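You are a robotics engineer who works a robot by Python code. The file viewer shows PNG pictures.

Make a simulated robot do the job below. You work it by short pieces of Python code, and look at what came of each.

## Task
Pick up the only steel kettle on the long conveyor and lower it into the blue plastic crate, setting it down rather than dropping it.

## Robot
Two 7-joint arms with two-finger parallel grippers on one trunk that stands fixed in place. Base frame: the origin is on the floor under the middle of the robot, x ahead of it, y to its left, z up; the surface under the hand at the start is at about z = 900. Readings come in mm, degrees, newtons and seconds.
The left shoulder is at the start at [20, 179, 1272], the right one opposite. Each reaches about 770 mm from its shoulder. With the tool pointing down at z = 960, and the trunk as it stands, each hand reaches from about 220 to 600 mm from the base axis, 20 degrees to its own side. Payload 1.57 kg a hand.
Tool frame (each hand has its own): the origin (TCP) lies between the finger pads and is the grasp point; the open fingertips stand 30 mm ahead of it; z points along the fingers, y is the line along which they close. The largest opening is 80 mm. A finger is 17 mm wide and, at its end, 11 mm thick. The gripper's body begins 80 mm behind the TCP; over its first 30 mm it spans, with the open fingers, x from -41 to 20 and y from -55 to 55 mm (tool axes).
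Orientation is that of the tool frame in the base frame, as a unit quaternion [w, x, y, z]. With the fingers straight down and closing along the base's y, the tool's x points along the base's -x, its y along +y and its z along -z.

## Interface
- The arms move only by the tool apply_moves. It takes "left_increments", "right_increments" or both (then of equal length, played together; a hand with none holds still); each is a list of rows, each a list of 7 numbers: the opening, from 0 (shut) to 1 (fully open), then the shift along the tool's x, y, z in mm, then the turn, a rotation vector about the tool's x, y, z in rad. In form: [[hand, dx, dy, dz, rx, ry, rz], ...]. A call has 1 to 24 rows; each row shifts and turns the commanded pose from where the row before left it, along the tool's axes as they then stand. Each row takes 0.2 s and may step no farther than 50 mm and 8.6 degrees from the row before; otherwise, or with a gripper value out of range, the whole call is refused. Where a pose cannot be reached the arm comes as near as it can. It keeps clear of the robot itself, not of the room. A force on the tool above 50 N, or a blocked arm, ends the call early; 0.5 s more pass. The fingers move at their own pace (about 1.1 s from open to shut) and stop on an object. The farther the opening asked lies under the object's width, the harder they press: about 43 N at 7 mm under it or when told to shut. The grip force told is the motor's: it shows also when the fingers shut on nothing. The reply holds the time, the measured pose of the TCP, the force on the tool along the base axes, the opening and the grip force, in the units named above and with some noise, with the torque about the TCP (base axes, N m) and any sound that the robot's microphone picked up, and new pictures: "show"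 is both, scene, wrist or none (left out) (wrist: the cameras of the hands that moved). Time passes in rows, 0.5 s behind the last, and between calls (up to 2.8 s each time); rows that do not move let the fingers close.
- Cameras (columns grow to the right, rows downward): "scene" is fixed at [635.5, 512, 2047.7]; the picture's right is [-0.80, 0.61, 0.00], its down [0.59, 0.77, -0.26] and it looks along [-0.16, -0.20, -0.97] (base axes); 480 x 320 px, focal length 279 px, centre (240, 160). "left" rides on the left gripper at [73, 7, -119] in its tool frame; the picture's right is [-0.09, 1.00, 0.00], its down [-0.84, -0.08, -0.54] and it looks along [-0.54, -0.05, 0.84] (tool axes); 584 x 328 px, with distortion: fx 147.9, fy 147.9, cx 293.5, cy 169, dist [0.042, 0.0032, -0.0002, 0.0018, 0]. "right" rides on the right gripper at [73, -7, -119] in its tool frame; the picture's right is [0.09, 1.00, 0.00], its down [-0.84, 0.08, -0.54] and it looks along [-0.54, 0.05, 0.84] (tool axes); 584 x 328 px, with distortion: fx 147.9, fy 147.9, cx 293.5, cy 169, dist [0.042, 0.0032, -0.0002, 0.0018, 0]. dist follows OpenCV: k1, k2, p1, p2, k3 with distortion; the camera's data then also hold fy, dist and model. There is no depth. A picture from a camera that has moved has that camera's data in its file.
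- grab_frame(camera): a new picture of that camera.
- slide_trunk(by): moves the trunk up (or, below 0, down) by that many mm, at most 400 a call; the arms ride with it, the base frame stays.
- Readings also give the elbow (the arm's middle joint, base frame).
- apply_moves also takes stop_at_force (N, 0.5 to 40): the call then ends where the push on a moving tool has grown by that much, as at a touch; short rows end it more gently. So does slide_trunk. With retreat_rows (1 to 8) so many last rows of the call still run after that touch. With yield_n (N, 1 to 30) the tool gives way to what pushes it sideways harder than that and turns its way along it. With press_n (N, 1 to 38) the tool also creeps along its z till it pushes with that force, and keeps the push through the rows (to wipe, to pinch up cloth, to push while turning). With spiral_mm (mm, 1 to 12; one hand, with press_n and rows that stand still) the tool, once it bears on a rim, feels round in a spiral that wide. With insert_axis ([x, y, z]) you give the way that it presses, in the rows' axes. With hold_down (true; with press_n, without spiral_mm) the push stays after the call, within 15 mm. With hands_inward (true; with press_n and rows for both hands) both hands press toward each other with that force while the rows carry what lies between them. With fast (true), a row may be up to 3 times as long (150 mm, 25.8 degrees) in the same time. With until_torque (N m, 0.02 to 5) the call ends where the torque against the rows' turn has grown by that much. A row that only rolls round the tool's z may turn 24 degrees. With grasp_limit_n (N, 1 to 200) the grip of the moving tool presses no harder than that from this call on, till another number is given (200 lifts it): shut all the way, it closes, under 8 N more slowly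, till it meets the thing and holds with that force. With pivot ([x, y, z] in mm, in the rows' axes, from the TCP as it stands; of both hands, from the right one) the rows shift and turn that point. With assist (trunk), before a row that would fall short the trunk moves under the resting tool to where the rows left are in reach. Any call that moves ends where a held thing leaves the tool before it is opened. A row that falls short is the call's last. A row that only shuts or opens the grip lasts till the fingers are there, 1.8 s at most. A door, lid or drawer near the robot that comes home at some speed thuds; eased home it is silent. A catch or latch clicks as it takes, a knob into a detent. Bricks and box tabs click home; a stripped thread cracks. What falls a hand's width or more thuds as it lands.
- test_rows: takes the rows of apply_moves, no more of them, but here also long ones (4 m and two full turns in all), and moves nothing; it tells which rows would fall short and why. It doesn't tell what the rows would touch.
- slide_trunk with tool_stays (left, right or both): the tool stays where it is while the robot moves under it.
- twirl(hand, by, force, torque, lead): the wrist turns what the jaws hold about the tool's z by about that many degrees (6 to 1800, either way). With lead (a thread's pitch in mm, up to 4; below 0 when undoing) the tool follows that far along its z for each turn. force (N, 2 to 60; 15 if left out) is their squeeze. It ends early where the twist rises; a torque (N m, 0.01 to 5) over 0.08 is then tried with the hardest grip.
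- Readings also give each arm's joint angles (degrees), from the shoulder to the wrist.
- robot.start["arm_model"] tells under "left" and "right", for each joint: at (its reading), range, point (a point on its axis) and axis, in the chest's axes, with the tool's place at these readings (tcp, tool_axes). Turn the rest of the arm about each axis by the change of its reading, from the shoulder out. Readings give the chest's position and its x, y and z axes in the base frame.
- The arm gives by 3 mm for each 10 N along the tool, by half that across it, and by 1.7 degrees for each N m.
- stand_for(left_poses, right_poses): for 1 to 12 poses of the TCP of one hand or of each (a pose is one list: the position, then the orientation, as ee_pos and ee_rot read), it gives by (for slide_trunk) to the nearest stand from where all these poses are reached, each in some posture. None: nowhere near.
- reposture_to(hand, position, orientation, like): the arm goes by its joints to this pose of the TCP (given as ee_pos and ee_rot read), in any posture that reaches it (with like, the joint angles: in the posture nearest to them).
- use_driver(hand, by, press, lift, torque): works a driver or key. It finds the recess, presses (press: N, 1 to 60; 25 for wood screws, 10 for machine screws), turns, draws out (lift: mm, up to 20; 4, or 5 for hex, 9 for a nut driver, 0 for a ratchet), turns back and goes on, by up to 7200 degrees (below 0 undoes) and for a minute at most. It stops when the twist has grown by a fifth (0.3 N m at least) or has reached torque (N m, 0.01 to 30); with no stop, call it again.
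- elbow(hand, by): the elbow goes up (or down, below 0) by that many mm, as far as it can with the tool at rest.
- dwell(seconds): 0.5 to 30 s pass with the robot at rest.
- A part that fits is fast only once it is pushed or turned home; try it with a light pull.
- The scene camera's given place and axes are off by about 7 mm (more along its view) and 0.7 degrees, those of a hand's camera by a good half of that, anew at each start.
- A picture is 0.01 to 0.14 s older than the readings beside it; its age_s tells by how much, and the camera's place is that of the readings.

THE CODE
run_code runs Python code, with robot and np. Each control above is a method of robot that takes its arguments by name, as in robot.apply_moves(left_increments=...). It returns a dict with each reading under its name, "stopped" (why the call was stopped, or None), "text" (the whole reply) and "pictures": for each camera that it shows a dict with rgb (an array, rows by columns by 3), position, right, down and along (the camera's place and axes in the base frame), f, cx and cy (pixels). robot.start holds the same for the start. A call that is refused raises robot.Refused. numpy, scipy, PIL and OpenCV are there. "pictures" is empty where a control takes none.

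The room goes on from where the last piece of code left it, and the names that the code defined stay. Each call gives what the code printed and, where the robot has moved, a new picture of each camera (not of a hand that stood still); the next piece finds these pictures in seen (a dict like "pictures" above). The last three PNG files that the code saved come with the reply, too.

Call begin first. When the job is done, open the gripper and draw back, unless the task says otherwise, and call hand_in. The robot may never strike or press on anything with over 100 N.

Request:
begin()

```text
The code runs in /workdir/runs/start0.
clock: 0.0
left_ee_pos: [265.5, 300.1, 1335.4]
left_ee_rot: [0.0, 0.001, 1.0, -0.001]
left_wrist_force: [-0.5, -0.5, -1.3]
left_moment: [0.0, 0.02, 0.02]
left_width: 80.1
left_gripper_force: 0.0
left_joint angles: [6.7, 130.4, 21.1, 104.7, 137.3, -101.8, 25.4]
left_elbow: [23.5, 394.4, 1469.5]
right_ee_pos: [398.9, 33.7, 1304.4]
right_ee_rot: [0.001, 0.001, 1.0, 0.001]
right_wrist_force: [0.1, 0.4, -0.7]
right_moment: [0.03, -0.03, -0.01]
right_width: 80.1
right_gripper_force: 0.1
right_joint angles: [116.7, 6.0, -79.9, 66.8, -69.2, 111.2, -112.8]
right_elbow: [278.3, -182.2, 1405.9]
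trunk travel left (down, up): [-325.0, 245.0]
chest position: [0.1, 1.1, 1271.8]
chest axes: [[1.0, -0.0004, 0.0], [0.0004, 1.0, 0.0], [0.0, 0.0, 1.0]]
at 0 s; pictures: scene, right, left
```

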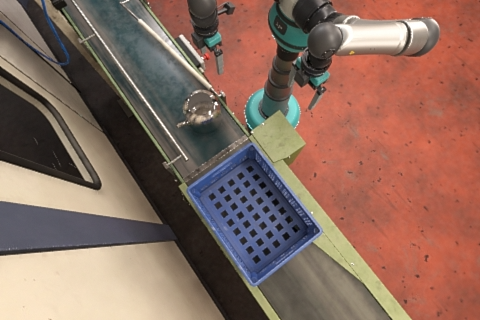

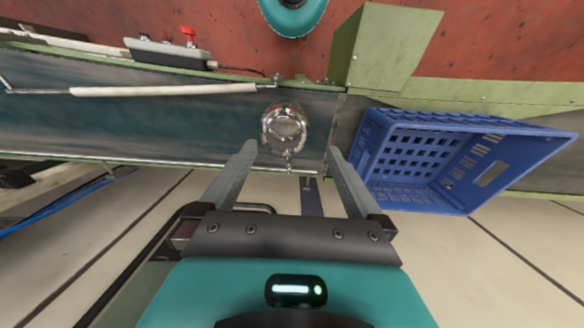

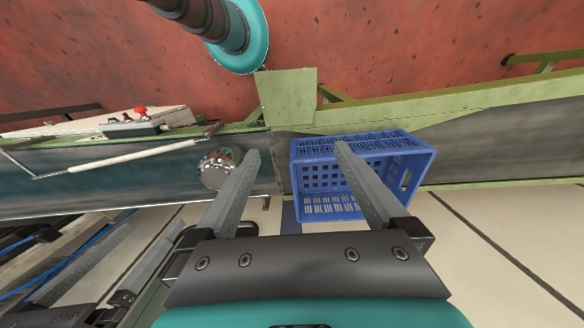

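```python
import numpy as np, cv2
from PIL import Image
print(robot.start.keys())
P=robot.start['pictures']
for k,p in P.items():
    print(k,{a:(b if a!='rgb' else b.shape) for a,b in p.items()})
print(robot.start['arm_model'])
def save(img,name,box=None,s=3):
    if box is not None:
        x0,y0,x1,y1=box; img=img[y0:y1,x0:x1]
    Image.fromarray(cv2.resize(np.ascontiguousarray(img),None,fx=s,fy=s,interpolation=cv2.INTER_CUBIC)).save(name)
save(P['scene']['rgb'],'a.png',s=3)
save(P['right']['rgb'],'b.png',(220,60,360,200),7)
r=robot.grab_frame(camera='scene')
print(r['text'])
save(r['pictures']['scene']['rgb'],'c.png',(140,50,280,190),7)
```

```text
dict_keys(['stopped', 'text', 'clock', 'left_ee_pos', 'left_ee_rot', 'left_wrist_force', 'left_moment', 'left_width', 'left_gripper_force', 'left_joint angles', 'left_elbow', 'right_ee_pos', 'right_ee_rot', 'right_wrist_force', 'right_moment', 'right_width', 'right_gripper_force', 'right_joint angles', 'right_elbow', 'trunk travel left (down, up)', 'chest position', 'chest axes', 'pictures', 'arm_model'])
scene {'position': array([ 635.5,  512. , 2047.7]), 'right': array([-0.7959,  0.6055,  0.    ]), 'down': array([ 0.5852,  0.7692, -0.2564]), 'along': array([-0.1553, -0.2041, -0.9666]), 'f': 278.8, 'cx': 240.0, 'cy': 160.0, 'age_s': 0.044, 'rgb': (320, 480, 3)}
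right {'position': array([ 325.9,   28.5, 1424.5]), 'right': array([-0.0898,  0.996 ,  0.0012]), 'down': array([0.8368, 0.0748, 0.5423]), 'along': array([ 0.54  ,  0.0497, -0.8402]), 'f': 147.9, 'cx': 293.5, 'cy': 169.0, 'fy': 147.9, 'dist': array([ 0.042 ,  0.0032, -0.0002,  0.0018,  0.    ]), 'model': 'radial', 'age_s': 0.04, 'rgb': (328, 584, 3)}
left {'position': array([ 191.8,  308.4, 1454.1]), 'right': array([9.290e-02, 9.957e-01, 4.000e-04]), 'down': array([ 0.8361, -0.0782,  0.543 ]), 'along': array([ 0.5407, -0.0501, -0.8397]), 'f': 147.9, 'cx': 293.5, 'cy': 169.0, 'fy': 147.9, 'dist': array([ 0.042 ,  0.0032, -0.0002,  0.0018,  0.    ]), 'model': 'radial', 'age_s': 0.043, 'rgb': (328, 584, 3)}
{'left': {'at': [6.74, 130.44, 21.08, 104.74, 137.32, -101.76, 25.41], 'range': [[-66.0, 170.0], [-23.0, 147.0], [-147.0, 147.0], [2.0, 144.0], [-164.0, 164.0], [-115.0, 115.0], [-172.0, 172.0]], 'point': [[20.0, 113.2, 0.0], [20.0, 179.2, 0.0], [13.3, 245.7, 56.3], [23.2, 394.2, 198.4], [103.6, 377.3, 236.4], [265.3, 300.7, 273.8], [265.3, 300.7, 218.8]], 'axis': [[0.0, -1.0, 0.0], [0.9931, 0.0, 0.1174], [0.0761, -0.7611, -0.6442], [0.4405, 0.6053, -0.663], [-0.8845, 0.4192, -0.2049], [-0.4282, -0.9037, -0.0006], [-0.0013, -0.0001, 1.0]], 'slides': [False, False, False, False, False, False, False], 'tcp': [265.5, 300.7, 63.8], 'tool_axes': [[-1.0, -0.001, -0.0013], [-0.001, 1.0, 0.0001], [0.0013, 0.0001, -1.0]]}, 'right': {'at': [116.75, 5.98, -79.86, 66.8, -69.16, 111.23, -112.75], 'range': [[-66.0, 170.0], [-23.0, 147.0], [-147.0, 147.0], [2.0, 144.0], [-164.0, 164.0], [-115.0, 115.0], [-172.0, 172.0]], 'point': [[20.0, -113.2, 0.0], [20.0, -179.2, 0.0], [97.6, -188.3, 39.1], [279.0, -181.9, 136.1], [333.0, -121.6, 176.7], [399.0, 35.4, 243.1], [399.1, 35.4, 188.1]], 'axis':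 [[0.0, -1.0, 0.0], [0.45, 0.0, -0.893], [0.8881, -0.1042, 0.4476], [-0.4594, -0.1751, 0.8708], [0.3612, 0.8588, 0.3633], [-0.9218, 0.3877, 0.0002], [0.0003, 0.0011, -1.0]], 'slides': [False, False, False, False, False, False, False], 'tcp': [399.1, 35.6, 33.1], 'tool_axes': [[-1.0, 0.001, -0.0003], [0.001, 1.0, 0.0011], [0.0003, 0.0011, -1.0]]}}
taken
at 0 s; pictures: a.png, b.png, c.png
```

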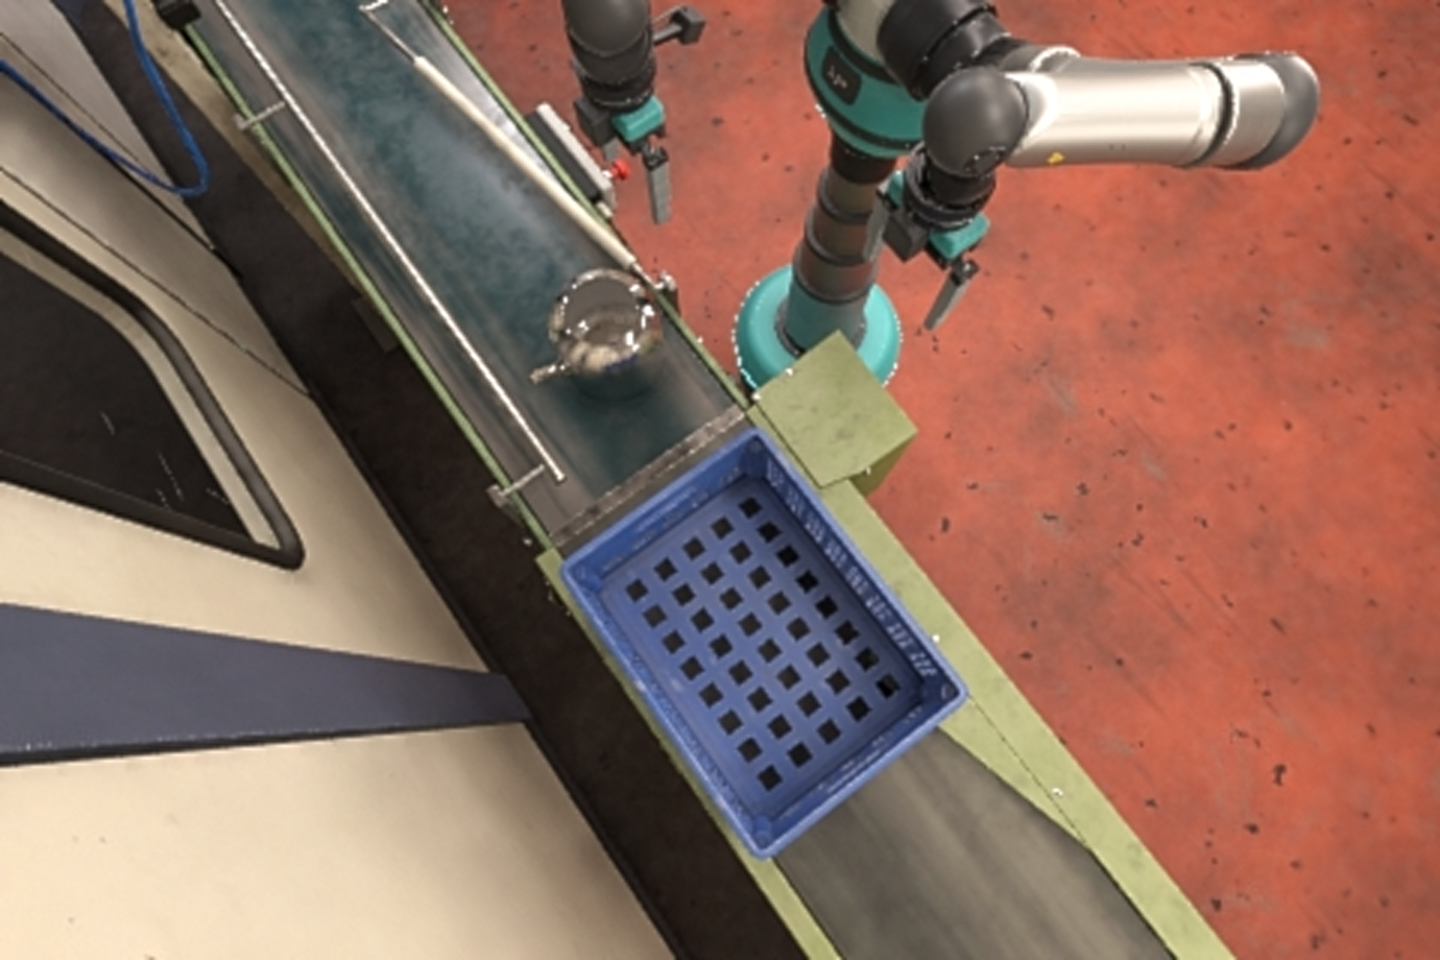

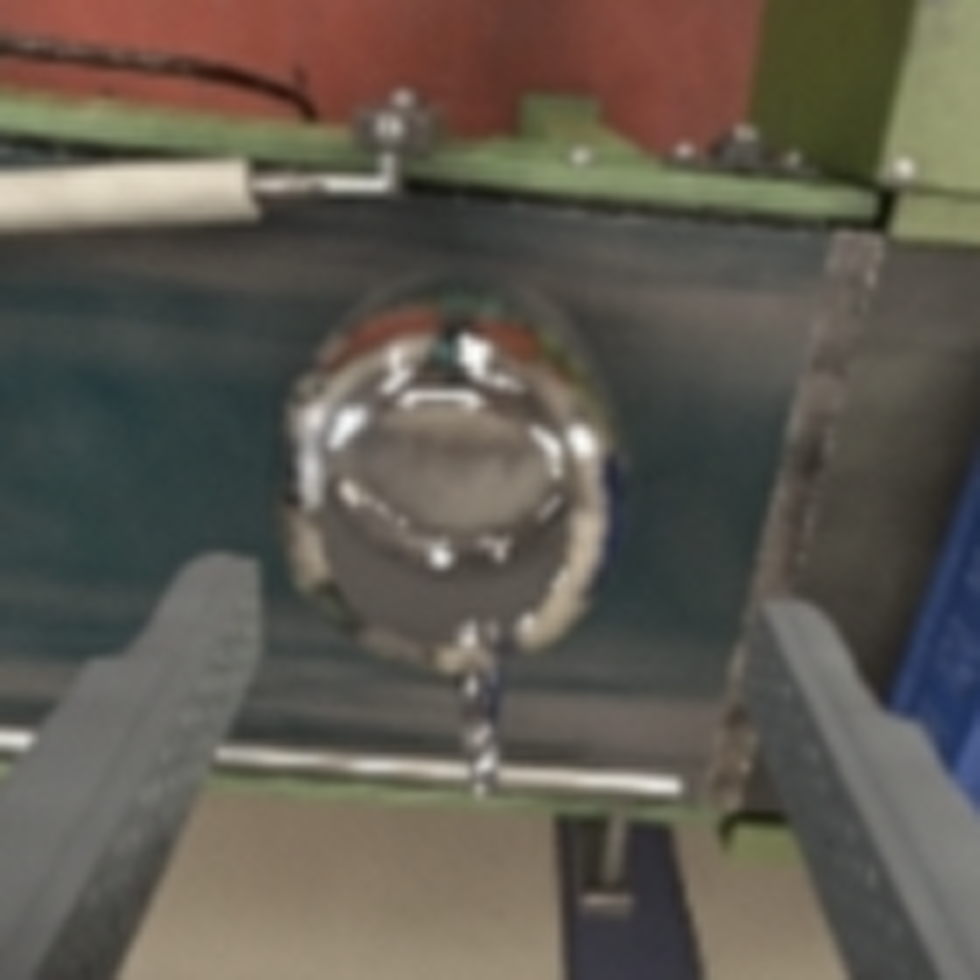

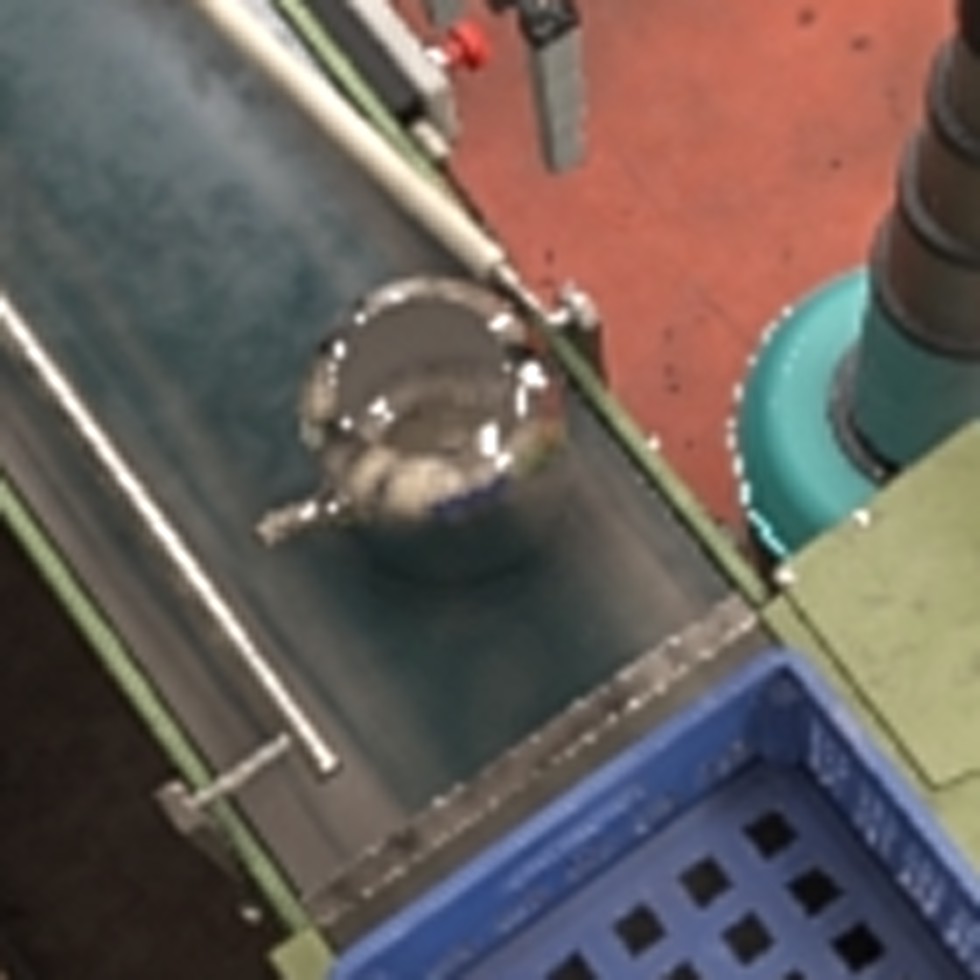

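```python
from scipy.spatial.transform import Rotation as R
def ray(p,u,v):
    if 'dist' in p:
        K=np.array([[p['f'],0,p['cx']],[0,p['fy'],p['cy']],[0,0,1]])
        x,y=cv2.undistortPointsIter(np.array([[[u,v]]],float),K,np.array(p['dist']),None,None,(3,100,1e-9))[0,0]
    else:
        x,y=(u-p['cx'])/p['f'],(v-p['cy'])/p['f']
    d=p['along']+x*p['right']+y*p['down']
    return np.array(p['position']),d/np.linalg.norm(d)
def onz(p,u,v,z):
    o,d=ray(p,u,v); return o+d*(z-o[2])/d[2]
def proj(p,X):
    X=np.atleast_2d(X)-p['position']
    c=np.stack([X@p['right'],X@p['down'],X@p['along']],1)
    if 'dist' in p:
        K=np.array([[p['f'],0,p['cx']],[0,p['fy'],p['cy']],[0,0,1]])
        return cv2.projectPoints(c,np.zeros(3),np.zeros(3),K,np.array(p['dist']))[0][:,0]
    return np.stack([p['cx']+p['f']*c[:,0]/c[:,2],p['cy']+p['f']*c[:,1]/c[:,2]],1)
def tri(obs):
    A=np.zeros((3,3));b=np.zeros(3);rs=[]
    for p,u,v in obs:
        o,d=ray(p,u,v);M=np.eye(3)-np.outer(d,d);A+=M;b+=M@o;rs.append((o,M))
    X=np.linalg.solve(A,b)
    return X.round(1),[round(float(np.linalg.norm(M@(X-o))),1) for o,M in rs]
r=robot.dwell(seconds=1.0)
r=robot.grab_frame(camera='scene'); S1=r['pictures']['scene']
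save(S1['rgb'],'c.png',(140,50,280,190),7)
save(P['left']['rgb'],'b.png',(160,100,300,240),7)
print('spout tip',tri([(P['scene'],177.7,125.5),(P['right'],288.5,173)]))
print('rail end',tri([(P['scene'],186.5,159),(P['right'],317,172)]))
for uv in [(252,142),(187,189),(254,285),(322,231)]:
    print(uv,onz(P['scene'],*uv,1020).round(),onz(P['scene'],*uv,1060).round())
```

```text
spout tip (array([ 584.2,   40.4, 1042.5]), [4.6, 4.6])
rail end (array([630.7, 146.8, 957.9]), [0.8, 0.8])
(252, 142) [ 390.  266. 1020.] [ 399.  275. 1060.]
(187, 189) [ 694.  265. 1020.] [ 692.  274. 1060.]
(254, 285) [ 699.  675. 1020.] [ 697.  668. 1060.]
(322, 231) [ 396.  681. 1020.] [ 405.  675. 1060.]
at 1 s; pictures: scene, c.png, b.png
```

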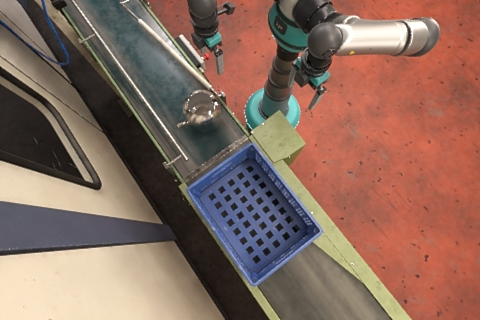

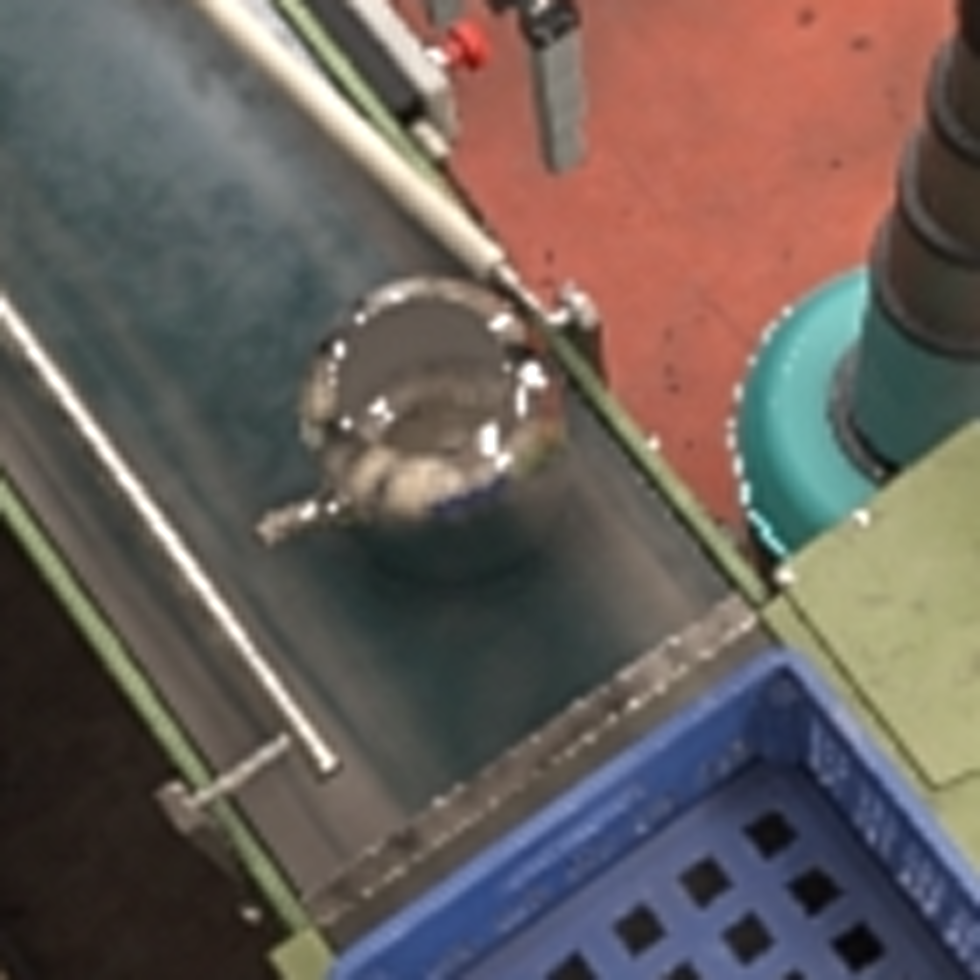

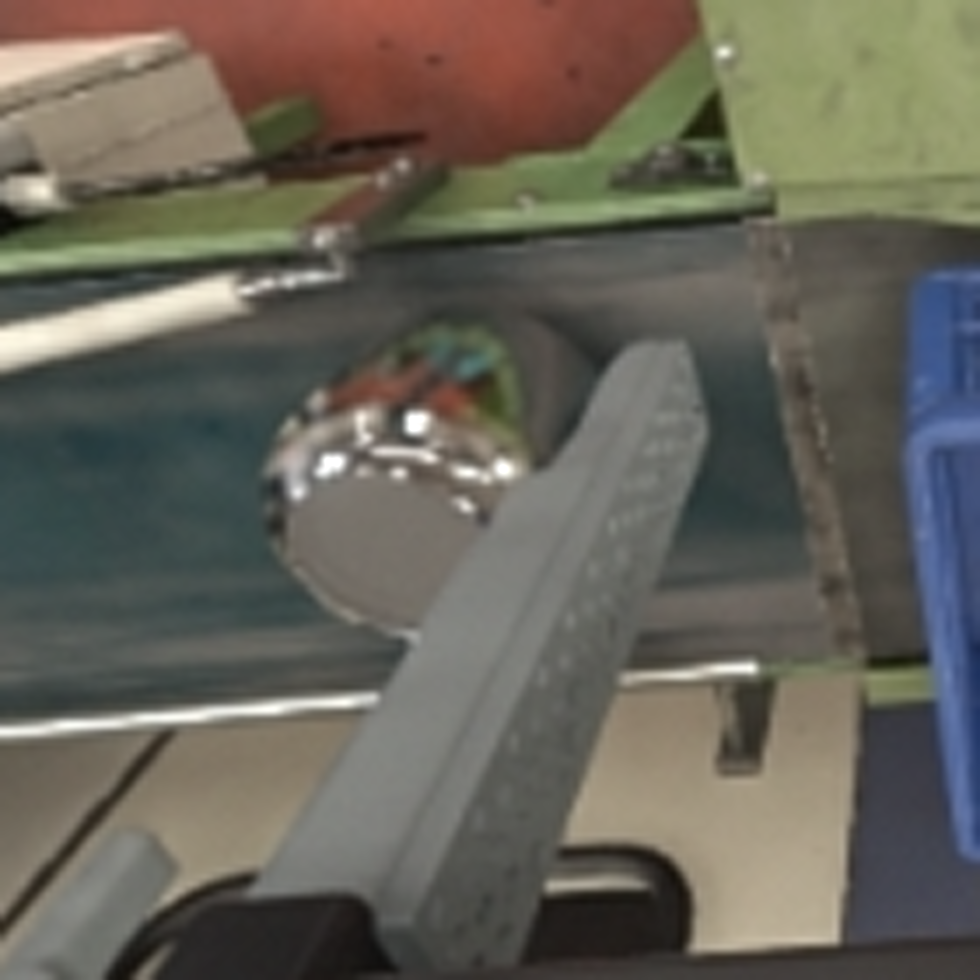

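```python
cur={k:robot.start[k] for k in robot.start}
def upd(r):
    for k,v in r.items():
        if k.startswith(('left_','right_','chest','trunk','clock')): cur[k]=v
    return r
def pose(h):
    q=cur[h+'_ee_rot']; return np.array(cur[h+'_ee_pos'],float),R.from_quat([q[1],q[2],q[3],q[0]])
def quat(Rr):
    q=Rr.as_quat(); return [float(q[3]),float(q[0]),float(q[1]),float(q[2])]
DOWN=R.from_matrix(np.diag([-1,1,-1]))
def ori(yaw=0,pitch=0,roll=0):
    # yaw about base z; pitch>0: fingers point forward (+x before yaw); roll>0: fingers point +y before yaw
    return R.from_euler('z',yaw,degrees=True)*R.from_euler('y',-pitch,degrees=True)*R.from_euler('x',roll,degrees=True)*DOWN
cmd={h:pose(h) for h in('left','right')}
grip={'left':1.0,'right':1.0}
def rows_to(h,pos,rot=None,step=30,astep=6,g=None,frm=None):
    p0,R0=frm if frm is not None else cmd[h]
    rot=R0 if rot is None else rot
    pos=np.array(pos,float); rv=(R0.inv()*rot).as_rotvec()
    n=int(max(1,np.ceil(np.linalg.norm(pos-p0)/step),np.ceil(np.degrees(np.linalg.norm(rv))/astep)))
    rows=[];Rc=R0
    for i in range(n):
        d=Rc.inv().apply((pos-p0)/n)
        rows.append([grip[h] if g is None else g,*map(float,d),*map(float,rv/n)])
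        Rc=Rc*R.from_rotvec(rv/n)
    return rows,(pos,rot)
def brief(r,h):
    print(h,'t',r.get('clock'),'pos',r[h+'_ee_pos'],'rot',r[h+'_ee_rot'],'F',r[h+'_wrist_force'],'M',r[h+'_moment'],'w',r[h+'_width'],'gf',r[h+'_gripper_force'],'J',r[h+'_joint angles'],'elbow',r[h+'_elbow'],'stopped',r['stopped'])
def move(h,pos,rot=None,step=30,astep=6,g=None,verbose=False,**kw):
    rows,end=rows_to(h,pos,rot,step,astep,g)
    if g is not None: grip[h]=g
    for i in range(0,len(rows),24):
        r=upd(robot.apply_moves(**{h+'_increments':rows[i:i+24]},**kw))
        if verbose: print(r['text'])
        if r['stopped']:
            cmd[h]=pose(h); brief(r,h); return r
    cmd[h]=end
    e=np.linalg.norm(pose(h)[0]-end[0])
    if e>4: print('ERR',e, r['text'])
    brief(r,h); return r
def test(h,pos,rot=None):
    rows,_=rows_to(h,pos,rot,step=50,astep=8)
    print(robot.test_rows(**{h+'_increments':rows})['text'])
test('right',[420,35,1170],ori())
r=move('right',[420,35,1170],ori(),verbose=True)
A1=robot.grab_frame(camera='right')['pictures']['right']
save(A1['rgb'],'a.png',(200,50,390,240),5)
```

```text
every row is in reach
clock: 2.5
left_ee_pos: [265.5, 300.2, 1335.4]
left_ee_rot: [0.0, 0.001, 1.0, -0.001]
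left_wrist_force: [0.4, -0.5, -0.3]
left_moment: [-0.02, 0.0, -0.02]
left_width: 80.1
left_gripper_force: 0.1
left_joint angles: [6.7, 130.6, 21.2, 104.5, 137.4, -101.9, 25.3]
left_elbow: [23.5, 394.4, 1469.5]
right_ee_pos: [420.7, 37.8, 1168.5]
right_ee_rot: [0.001, 0.001, 1.0, 0.0]
right_wrist_force: [-0.3, -0.1, 0.3]
right_moment: [0.02, 0.04, 0.01]
right_width: 80.1
right_gripper_force: 0.0
right_joint angles: [107.5, 10.2, -93.4, 79.1, -73.0, 93.0, -111.0]
right_elbow: [298.1, -203.7, 1359.3]
right joints allow a turn about the tool's z of: [310.0, -60.0]
trunk travel left (down, up): [-325.0, 245.0]
chest position: [0.4, -0.7, 1270.1]
chest axes: [[1.0, 0.0, 0.0], [0.0, 1.0, -0.0001], [0.0, 0.0001, 1.0]]
right t 2.5 pos [420.7, 37.8, 1168.5] rot [0.001, 0.001, 1.0, 0.0] F [-0.3, -0.1, 0.3] M [0.02, 0.04, 0.01] w 80.1 gf 0.0 J [107.5, 10.2, -93.4, 79.1, -73.0, 93.0, -111.0] elbow [298.1, -203.7, 1359.3] stopped None
at 2 s; pictures: scene, right, a.png
```

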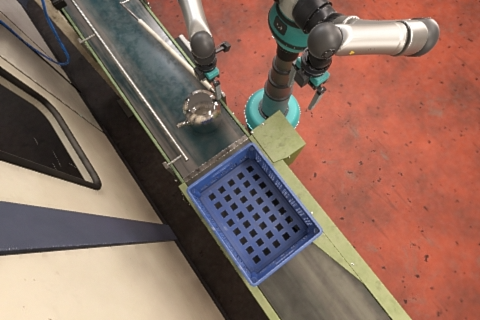

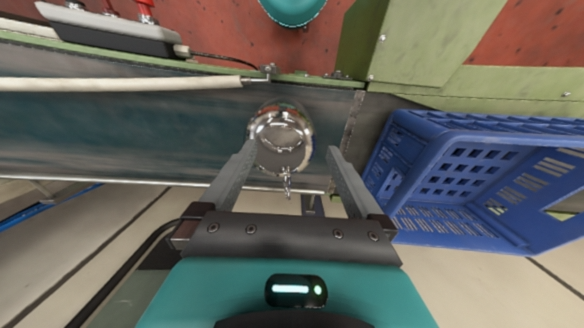

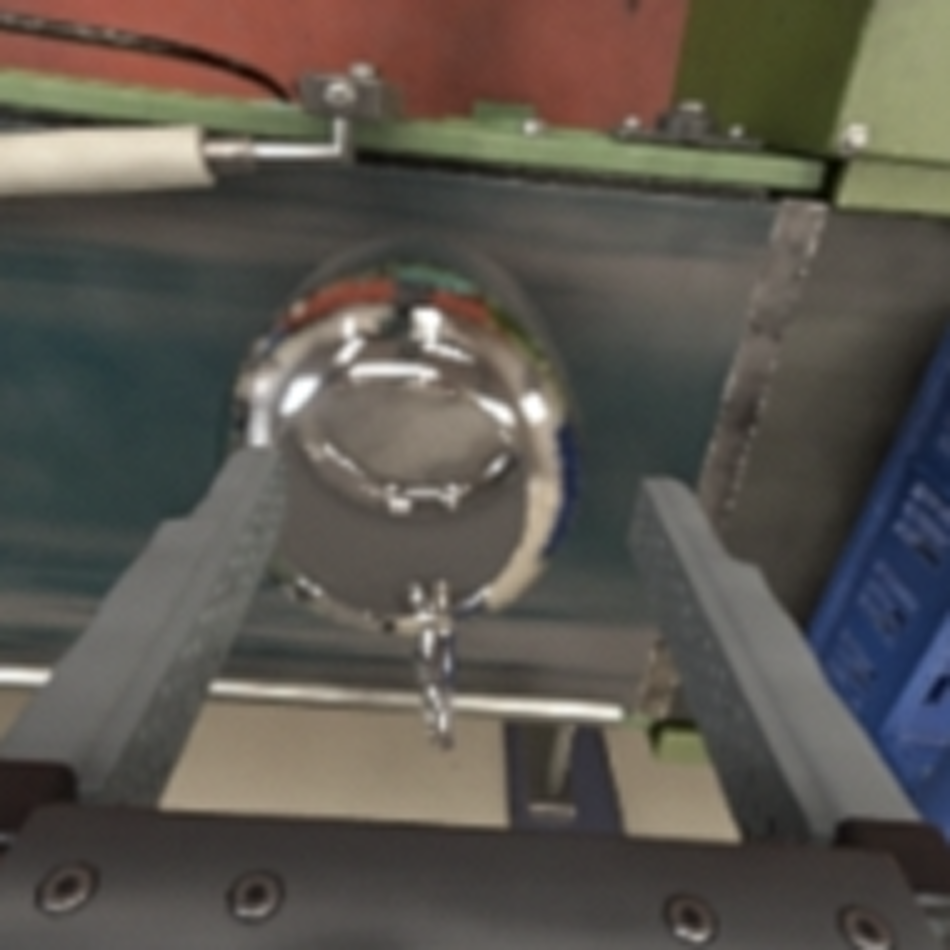

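```python
print('tip',tri([(P['scene'],177.7,125.5),(P['right'],288.5,173),(A1,288.6,199)]))
print('tip',tri([(P['right'],288.5,173),(A1,288.6,199)]))
test('right',[470,-130,1150],ori(50))
r=move('right',[470,-130,1150],ori(50))
A2=robot.grab_frame(camera='right')['pictures']['right']
print(proj(A2,[480,40,1000]))
save(A2['rgb'],'a.png',(200,50,440,240),5)
```

```text
tip (array([ 584. ,   41.2, 1044.1]), [4.4, 4.9, 1.0])
tip (array([ 588.8,   39.5, 1040.4]), [2.7, 2.7])
right hand would fall short: row 7 (row 7: joint 7 at its end (1 is at the shoulder); short by 17.0 mm and 5.0 degrees; another posture of the arm reaches the last pose; with assist the robot looks for a place from which the rows are in reach)
ERR 18.961540021844204 clock: 4.7
left_ee_pos: [265.3, 300.1, 1335.5]
left_ee_rot: [0.0, 0.001, 1.0, -0.001]
left_wrist_force: [0.2, 0.2, 0.3]
left_moment: [0.04, 0.01, -0.01]
left_width: 80.1
left_gripper_force: 0.1
left_joint angles: [6.7, 130.5, 21.1, 104.7, 137.3, -101.8, 25.4]
left_elbow: [23.5, 394.4, 1469.5]
right_ee_pos: [465.6, -111.7, 1152.3]
right_ee_rot: [0.0, -0.382, 0.924, -0.002]
right_wrist_force: [0.0, 0.1, 0.5]
right_moment: [-0.02, -0.03, 0.01]
right_width: 80.1
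right_gripper_force: 0.1
right_joint angles: [99.2, 30.8, -86.2, 82.3, -83.4, 99.4, -172.7]
right_elbow: [280.1, -304.9, 1314.8]
right hand out of reach, approached as far as the arm can: row 9 (row 9: joint 7 at its end (1 is at the shoulder); short by 19.0 mm and 5.0 degrees)
right joints allow a turn about the tool's z of: [350.0, 0.0]
trunk travel left (down, up): [-325.0, 245.0]
chest position: [-0.5, -0.7, 1271.9]
chest axes: [[1.0, 0.0, 0.0002], [0.0, 1.0, 0.0], [-0.0002, 0.0, 1.0]]
right t 4.7 pos [465.6, -111.7, 1152.3] rot [0.0, -0.382, 0.924, -0.002] F [0.0, 0.1, 0.5] M [-0.02, -0.03, 0.01] w 80.1 gf 0.1 J [99.2, 30.8, -86.2, 82.3, -83.4, 99.4, -172.7] elbow [280.1, -304.9, 1314.8] stopped None
[[331.75049727 177.97522556]]
at 5 s; pictures: scene, right, a.png
```

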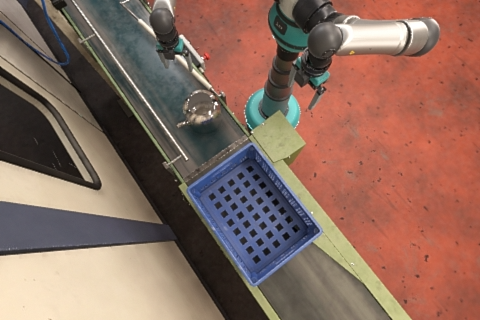

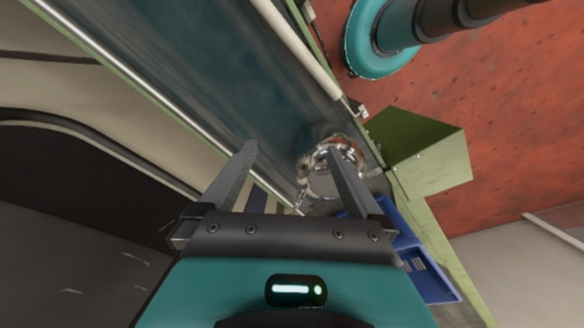

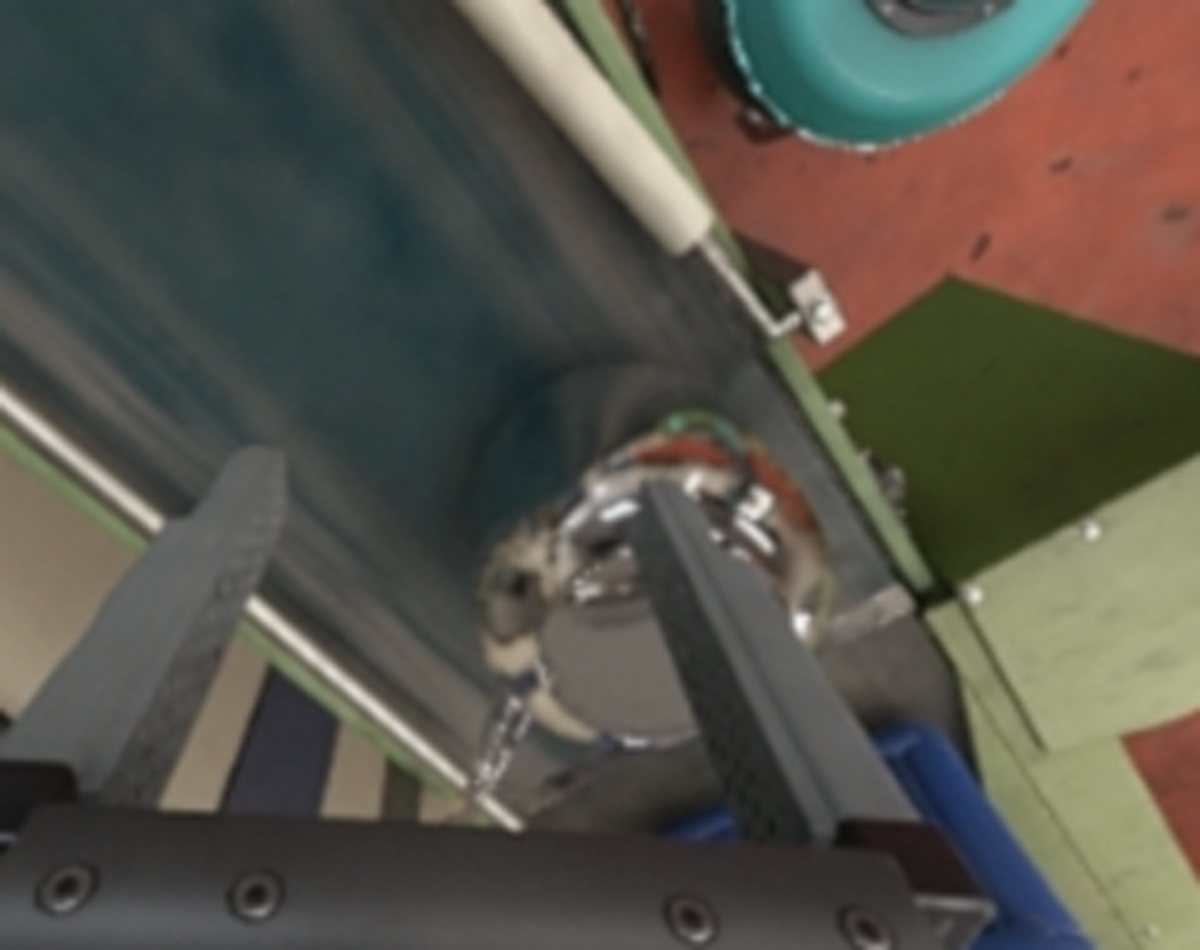

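```python
cmd['right']=pose('right')
test('right',[490,-140,1070],ori(10,0,25))
def chk(h,pos,rot):
    rows,_=rows_to(h,pos,rot,step=50,astep=8)
    t=robot.test_rows(**{h+'_increments':rows})['text']
    if 'every row' not in t: print(t); return False
    return True
if chk('right',[490,-140,1070],ori(10,0,25)):
    r=move('right',[490,-140,1070],ori(10,0,25))
    A3=robot.grab_frame(camera='right')['pictures']['right']
    u,v=proj(A3,[480,40,980])[0].astype(int);print(u,v)
    save(A3['rgb'],'a.png',(u-90,max(0,v-90),u+90,v+90),5)
```

```text
every row is in reach
right t 6.7 pos [489.5, -138.6, 1071.0] rot [-0.019, -0.083, 0.972, 0.218] F [-0.6, -1.2, -0.2] M [-0.02, 0.01, -0.01] w 80.1 gf 0.0 J [83.5, 39.7, -80.6, 71.9, -72.8, 84.0, -158.8] elbow [260.8, -342.8, 1250.3] stopped None
354 138
at 7 s; pictures: scene, right, a.png
```

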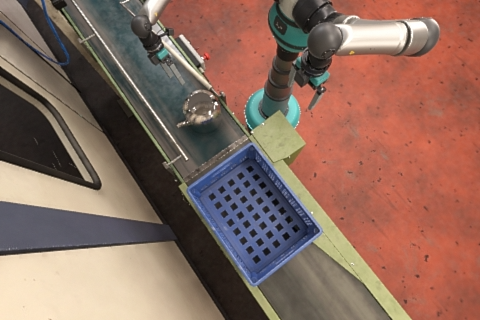

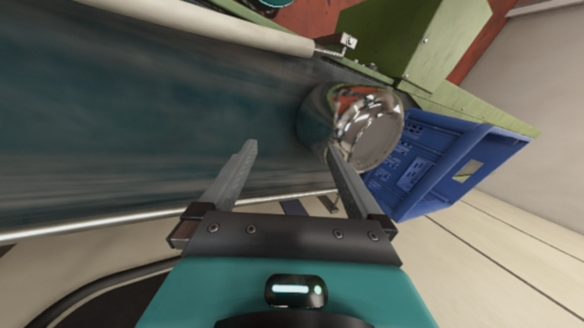

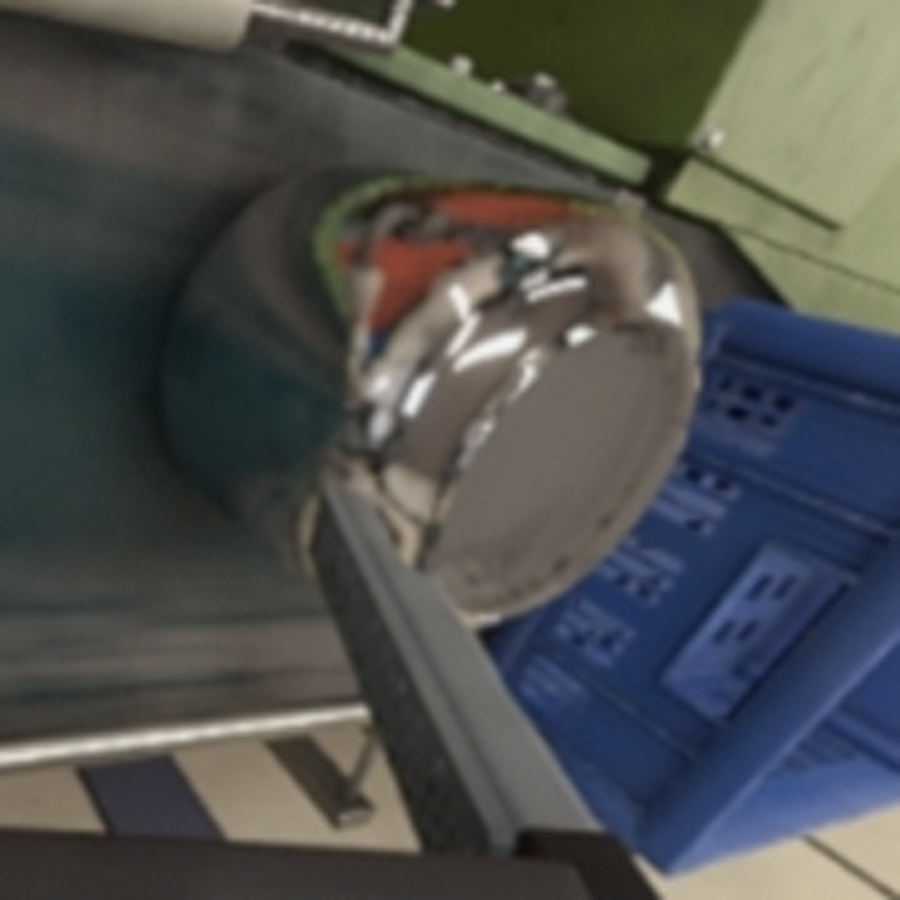

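```python
def virt(p,target,f=900,W=900,H=900,up=(0,0,1)):
    a=np.array(target,float)-p['position'];a/=np.linalg.norm(a)
    rt=np.cross(a,up);rt/=np.linalg.norm(rt);dn=np.cross(a,rt)
    uu,vv=np.meshgrid(np.arange(W),np.arange(H))
    D=a+((uu-W/2)/f)[...,None]*rt+((vv-H/2)/f)[...,None]*dn
    uv=proj(p,p['position']+D.reshape(-1,3)*100).reshape(H,W,2).astype(np.float32)
    img=cv2.remap(p['rgb'],uv[...,0],uv[...,1],cv2.INTER_CUBIC)
    return dict(position=p['position'],right=rt,down=dn,along=a,f=f,cx=W/2,cy=H/2,rgb=img)
def avg(cam,n=3):
    ps=[robot.grab_frame(camera=cam)['pictures'][cam] for _ in range(n)]
    p=dict(ps[-1]);p['rgb']=np.mean([q['rgb'] for q in ps],0).round().astype(np.uint8);return p
if chk('right',[540,-120,1000],ori(10,0,30)):
    r=move('right',[540,-120,1000],ori(10,0,30),g=0.05)
    A4=avg('right')
    V4=virt(A4,[490,40,980],f=1000)
    Image.fromarray(V4['rgb']).save('a.png')
```

```text
right hand would fall short: row 2 (row 2: joint 7 at its end (1 is at the shoulder); short by 12.0 mm and 1.0 degrees; another posture of the arm reaches the last pose; with assist the robot looks for a place from which the rows are in reach)
at 7 s; pictures: scene
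```

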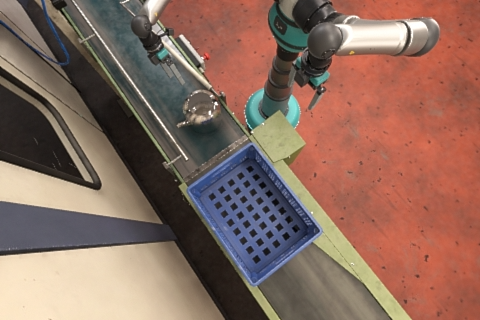

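```python
if chk('right',[540,-120,1005],ori(-5,0,27)):
    r=move('right',[540,-120,1005],ori(-5,0,27),g=0.05)
    A4=avg('right')
    V4=virt(A4,[490,40,980],f=1000)
    Image.fromarray(V4['rgb']).save('a.png')
```

```text
right t 7.7 pos [539.1, -119.3, 1006.3] rot [0.008, 0.044, 0.971, 0.235] F [-0.2, -0.2, 0.4] M [0.01, 0.01, -0.03] w 7.1 gf 0.0 J [77.2, 30.9, -81.3, 56.9, -75.9, 73.0, -153.8] elbow [279.1, -306.0, 1218.0] stopped None
at 8 s; pictures: scene, right, a.png
```

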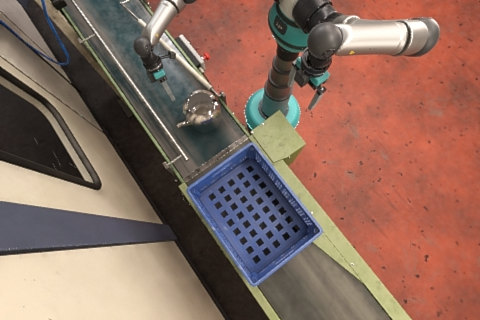

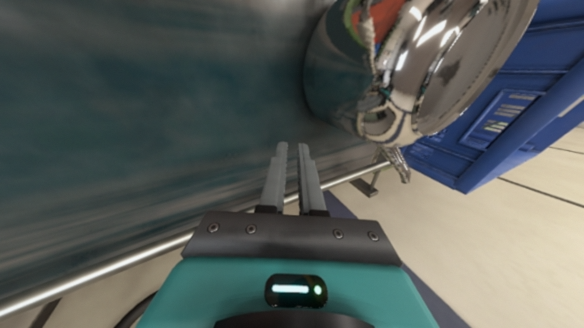

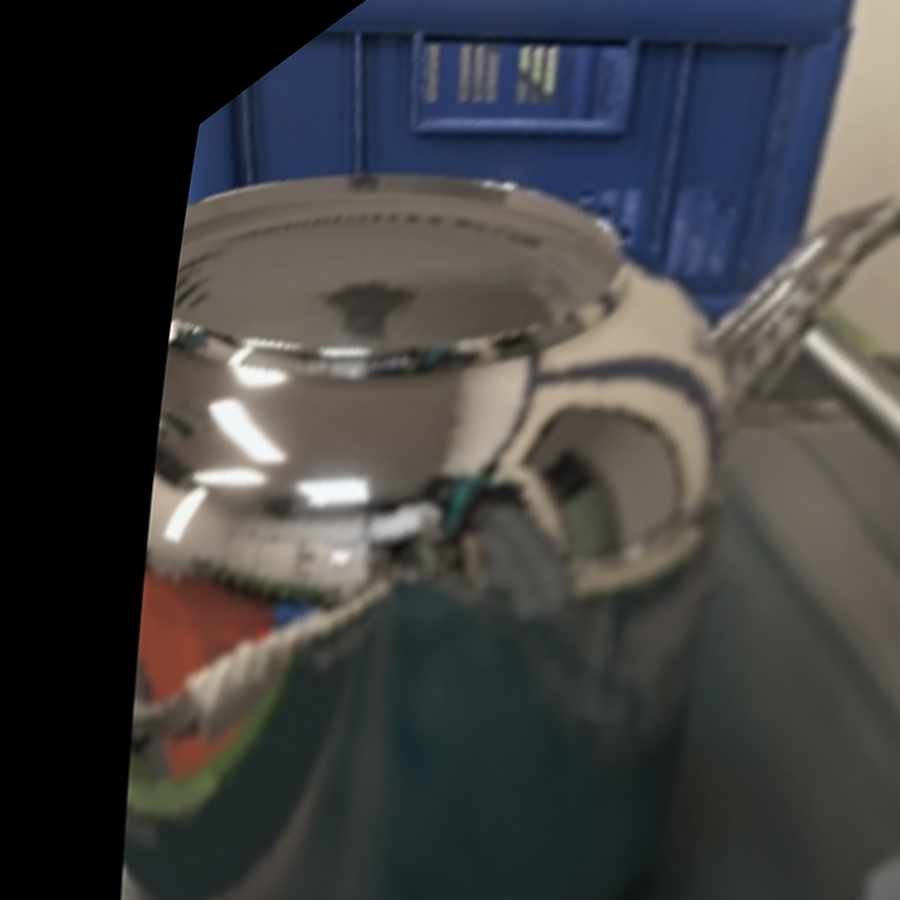

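```python
if chk('right',[490,-130,1005],ori(0,0,27)):
    r=move('right',[490,-130,1005],ori(0,0,27))
    A5=avg('right')
    V5=virt(A5,[480,30,975],f=850)
    Image.fromarray(V5['rgb']).save('a.png')
    V4=virt(A4,[480,30,975],f=800)
    Image.fromarray(V4['rgb']).save('b.png')
    V1=virt(A1,[480,30,975],f=1400)
    Image.fromarray(V1['rgb']).save('c.png')
```

```text
right t 8.5 pos [488.7, -129.6, 1006.8] rot [0.0, 0.003, 0.972, 0.234] F [-0.1, 0.5, -0.1] M [0.0, -0.04, 0.02] w 3.2 gf 0.0 J [75.4, 41.5, -81.4, 76.1, -77.0, 71.8, -150.2] elbow [250.5, -353.9, 1215.1] stopped None
at 8 s; pictures: scene, right, a.png, b.png, c.png
```

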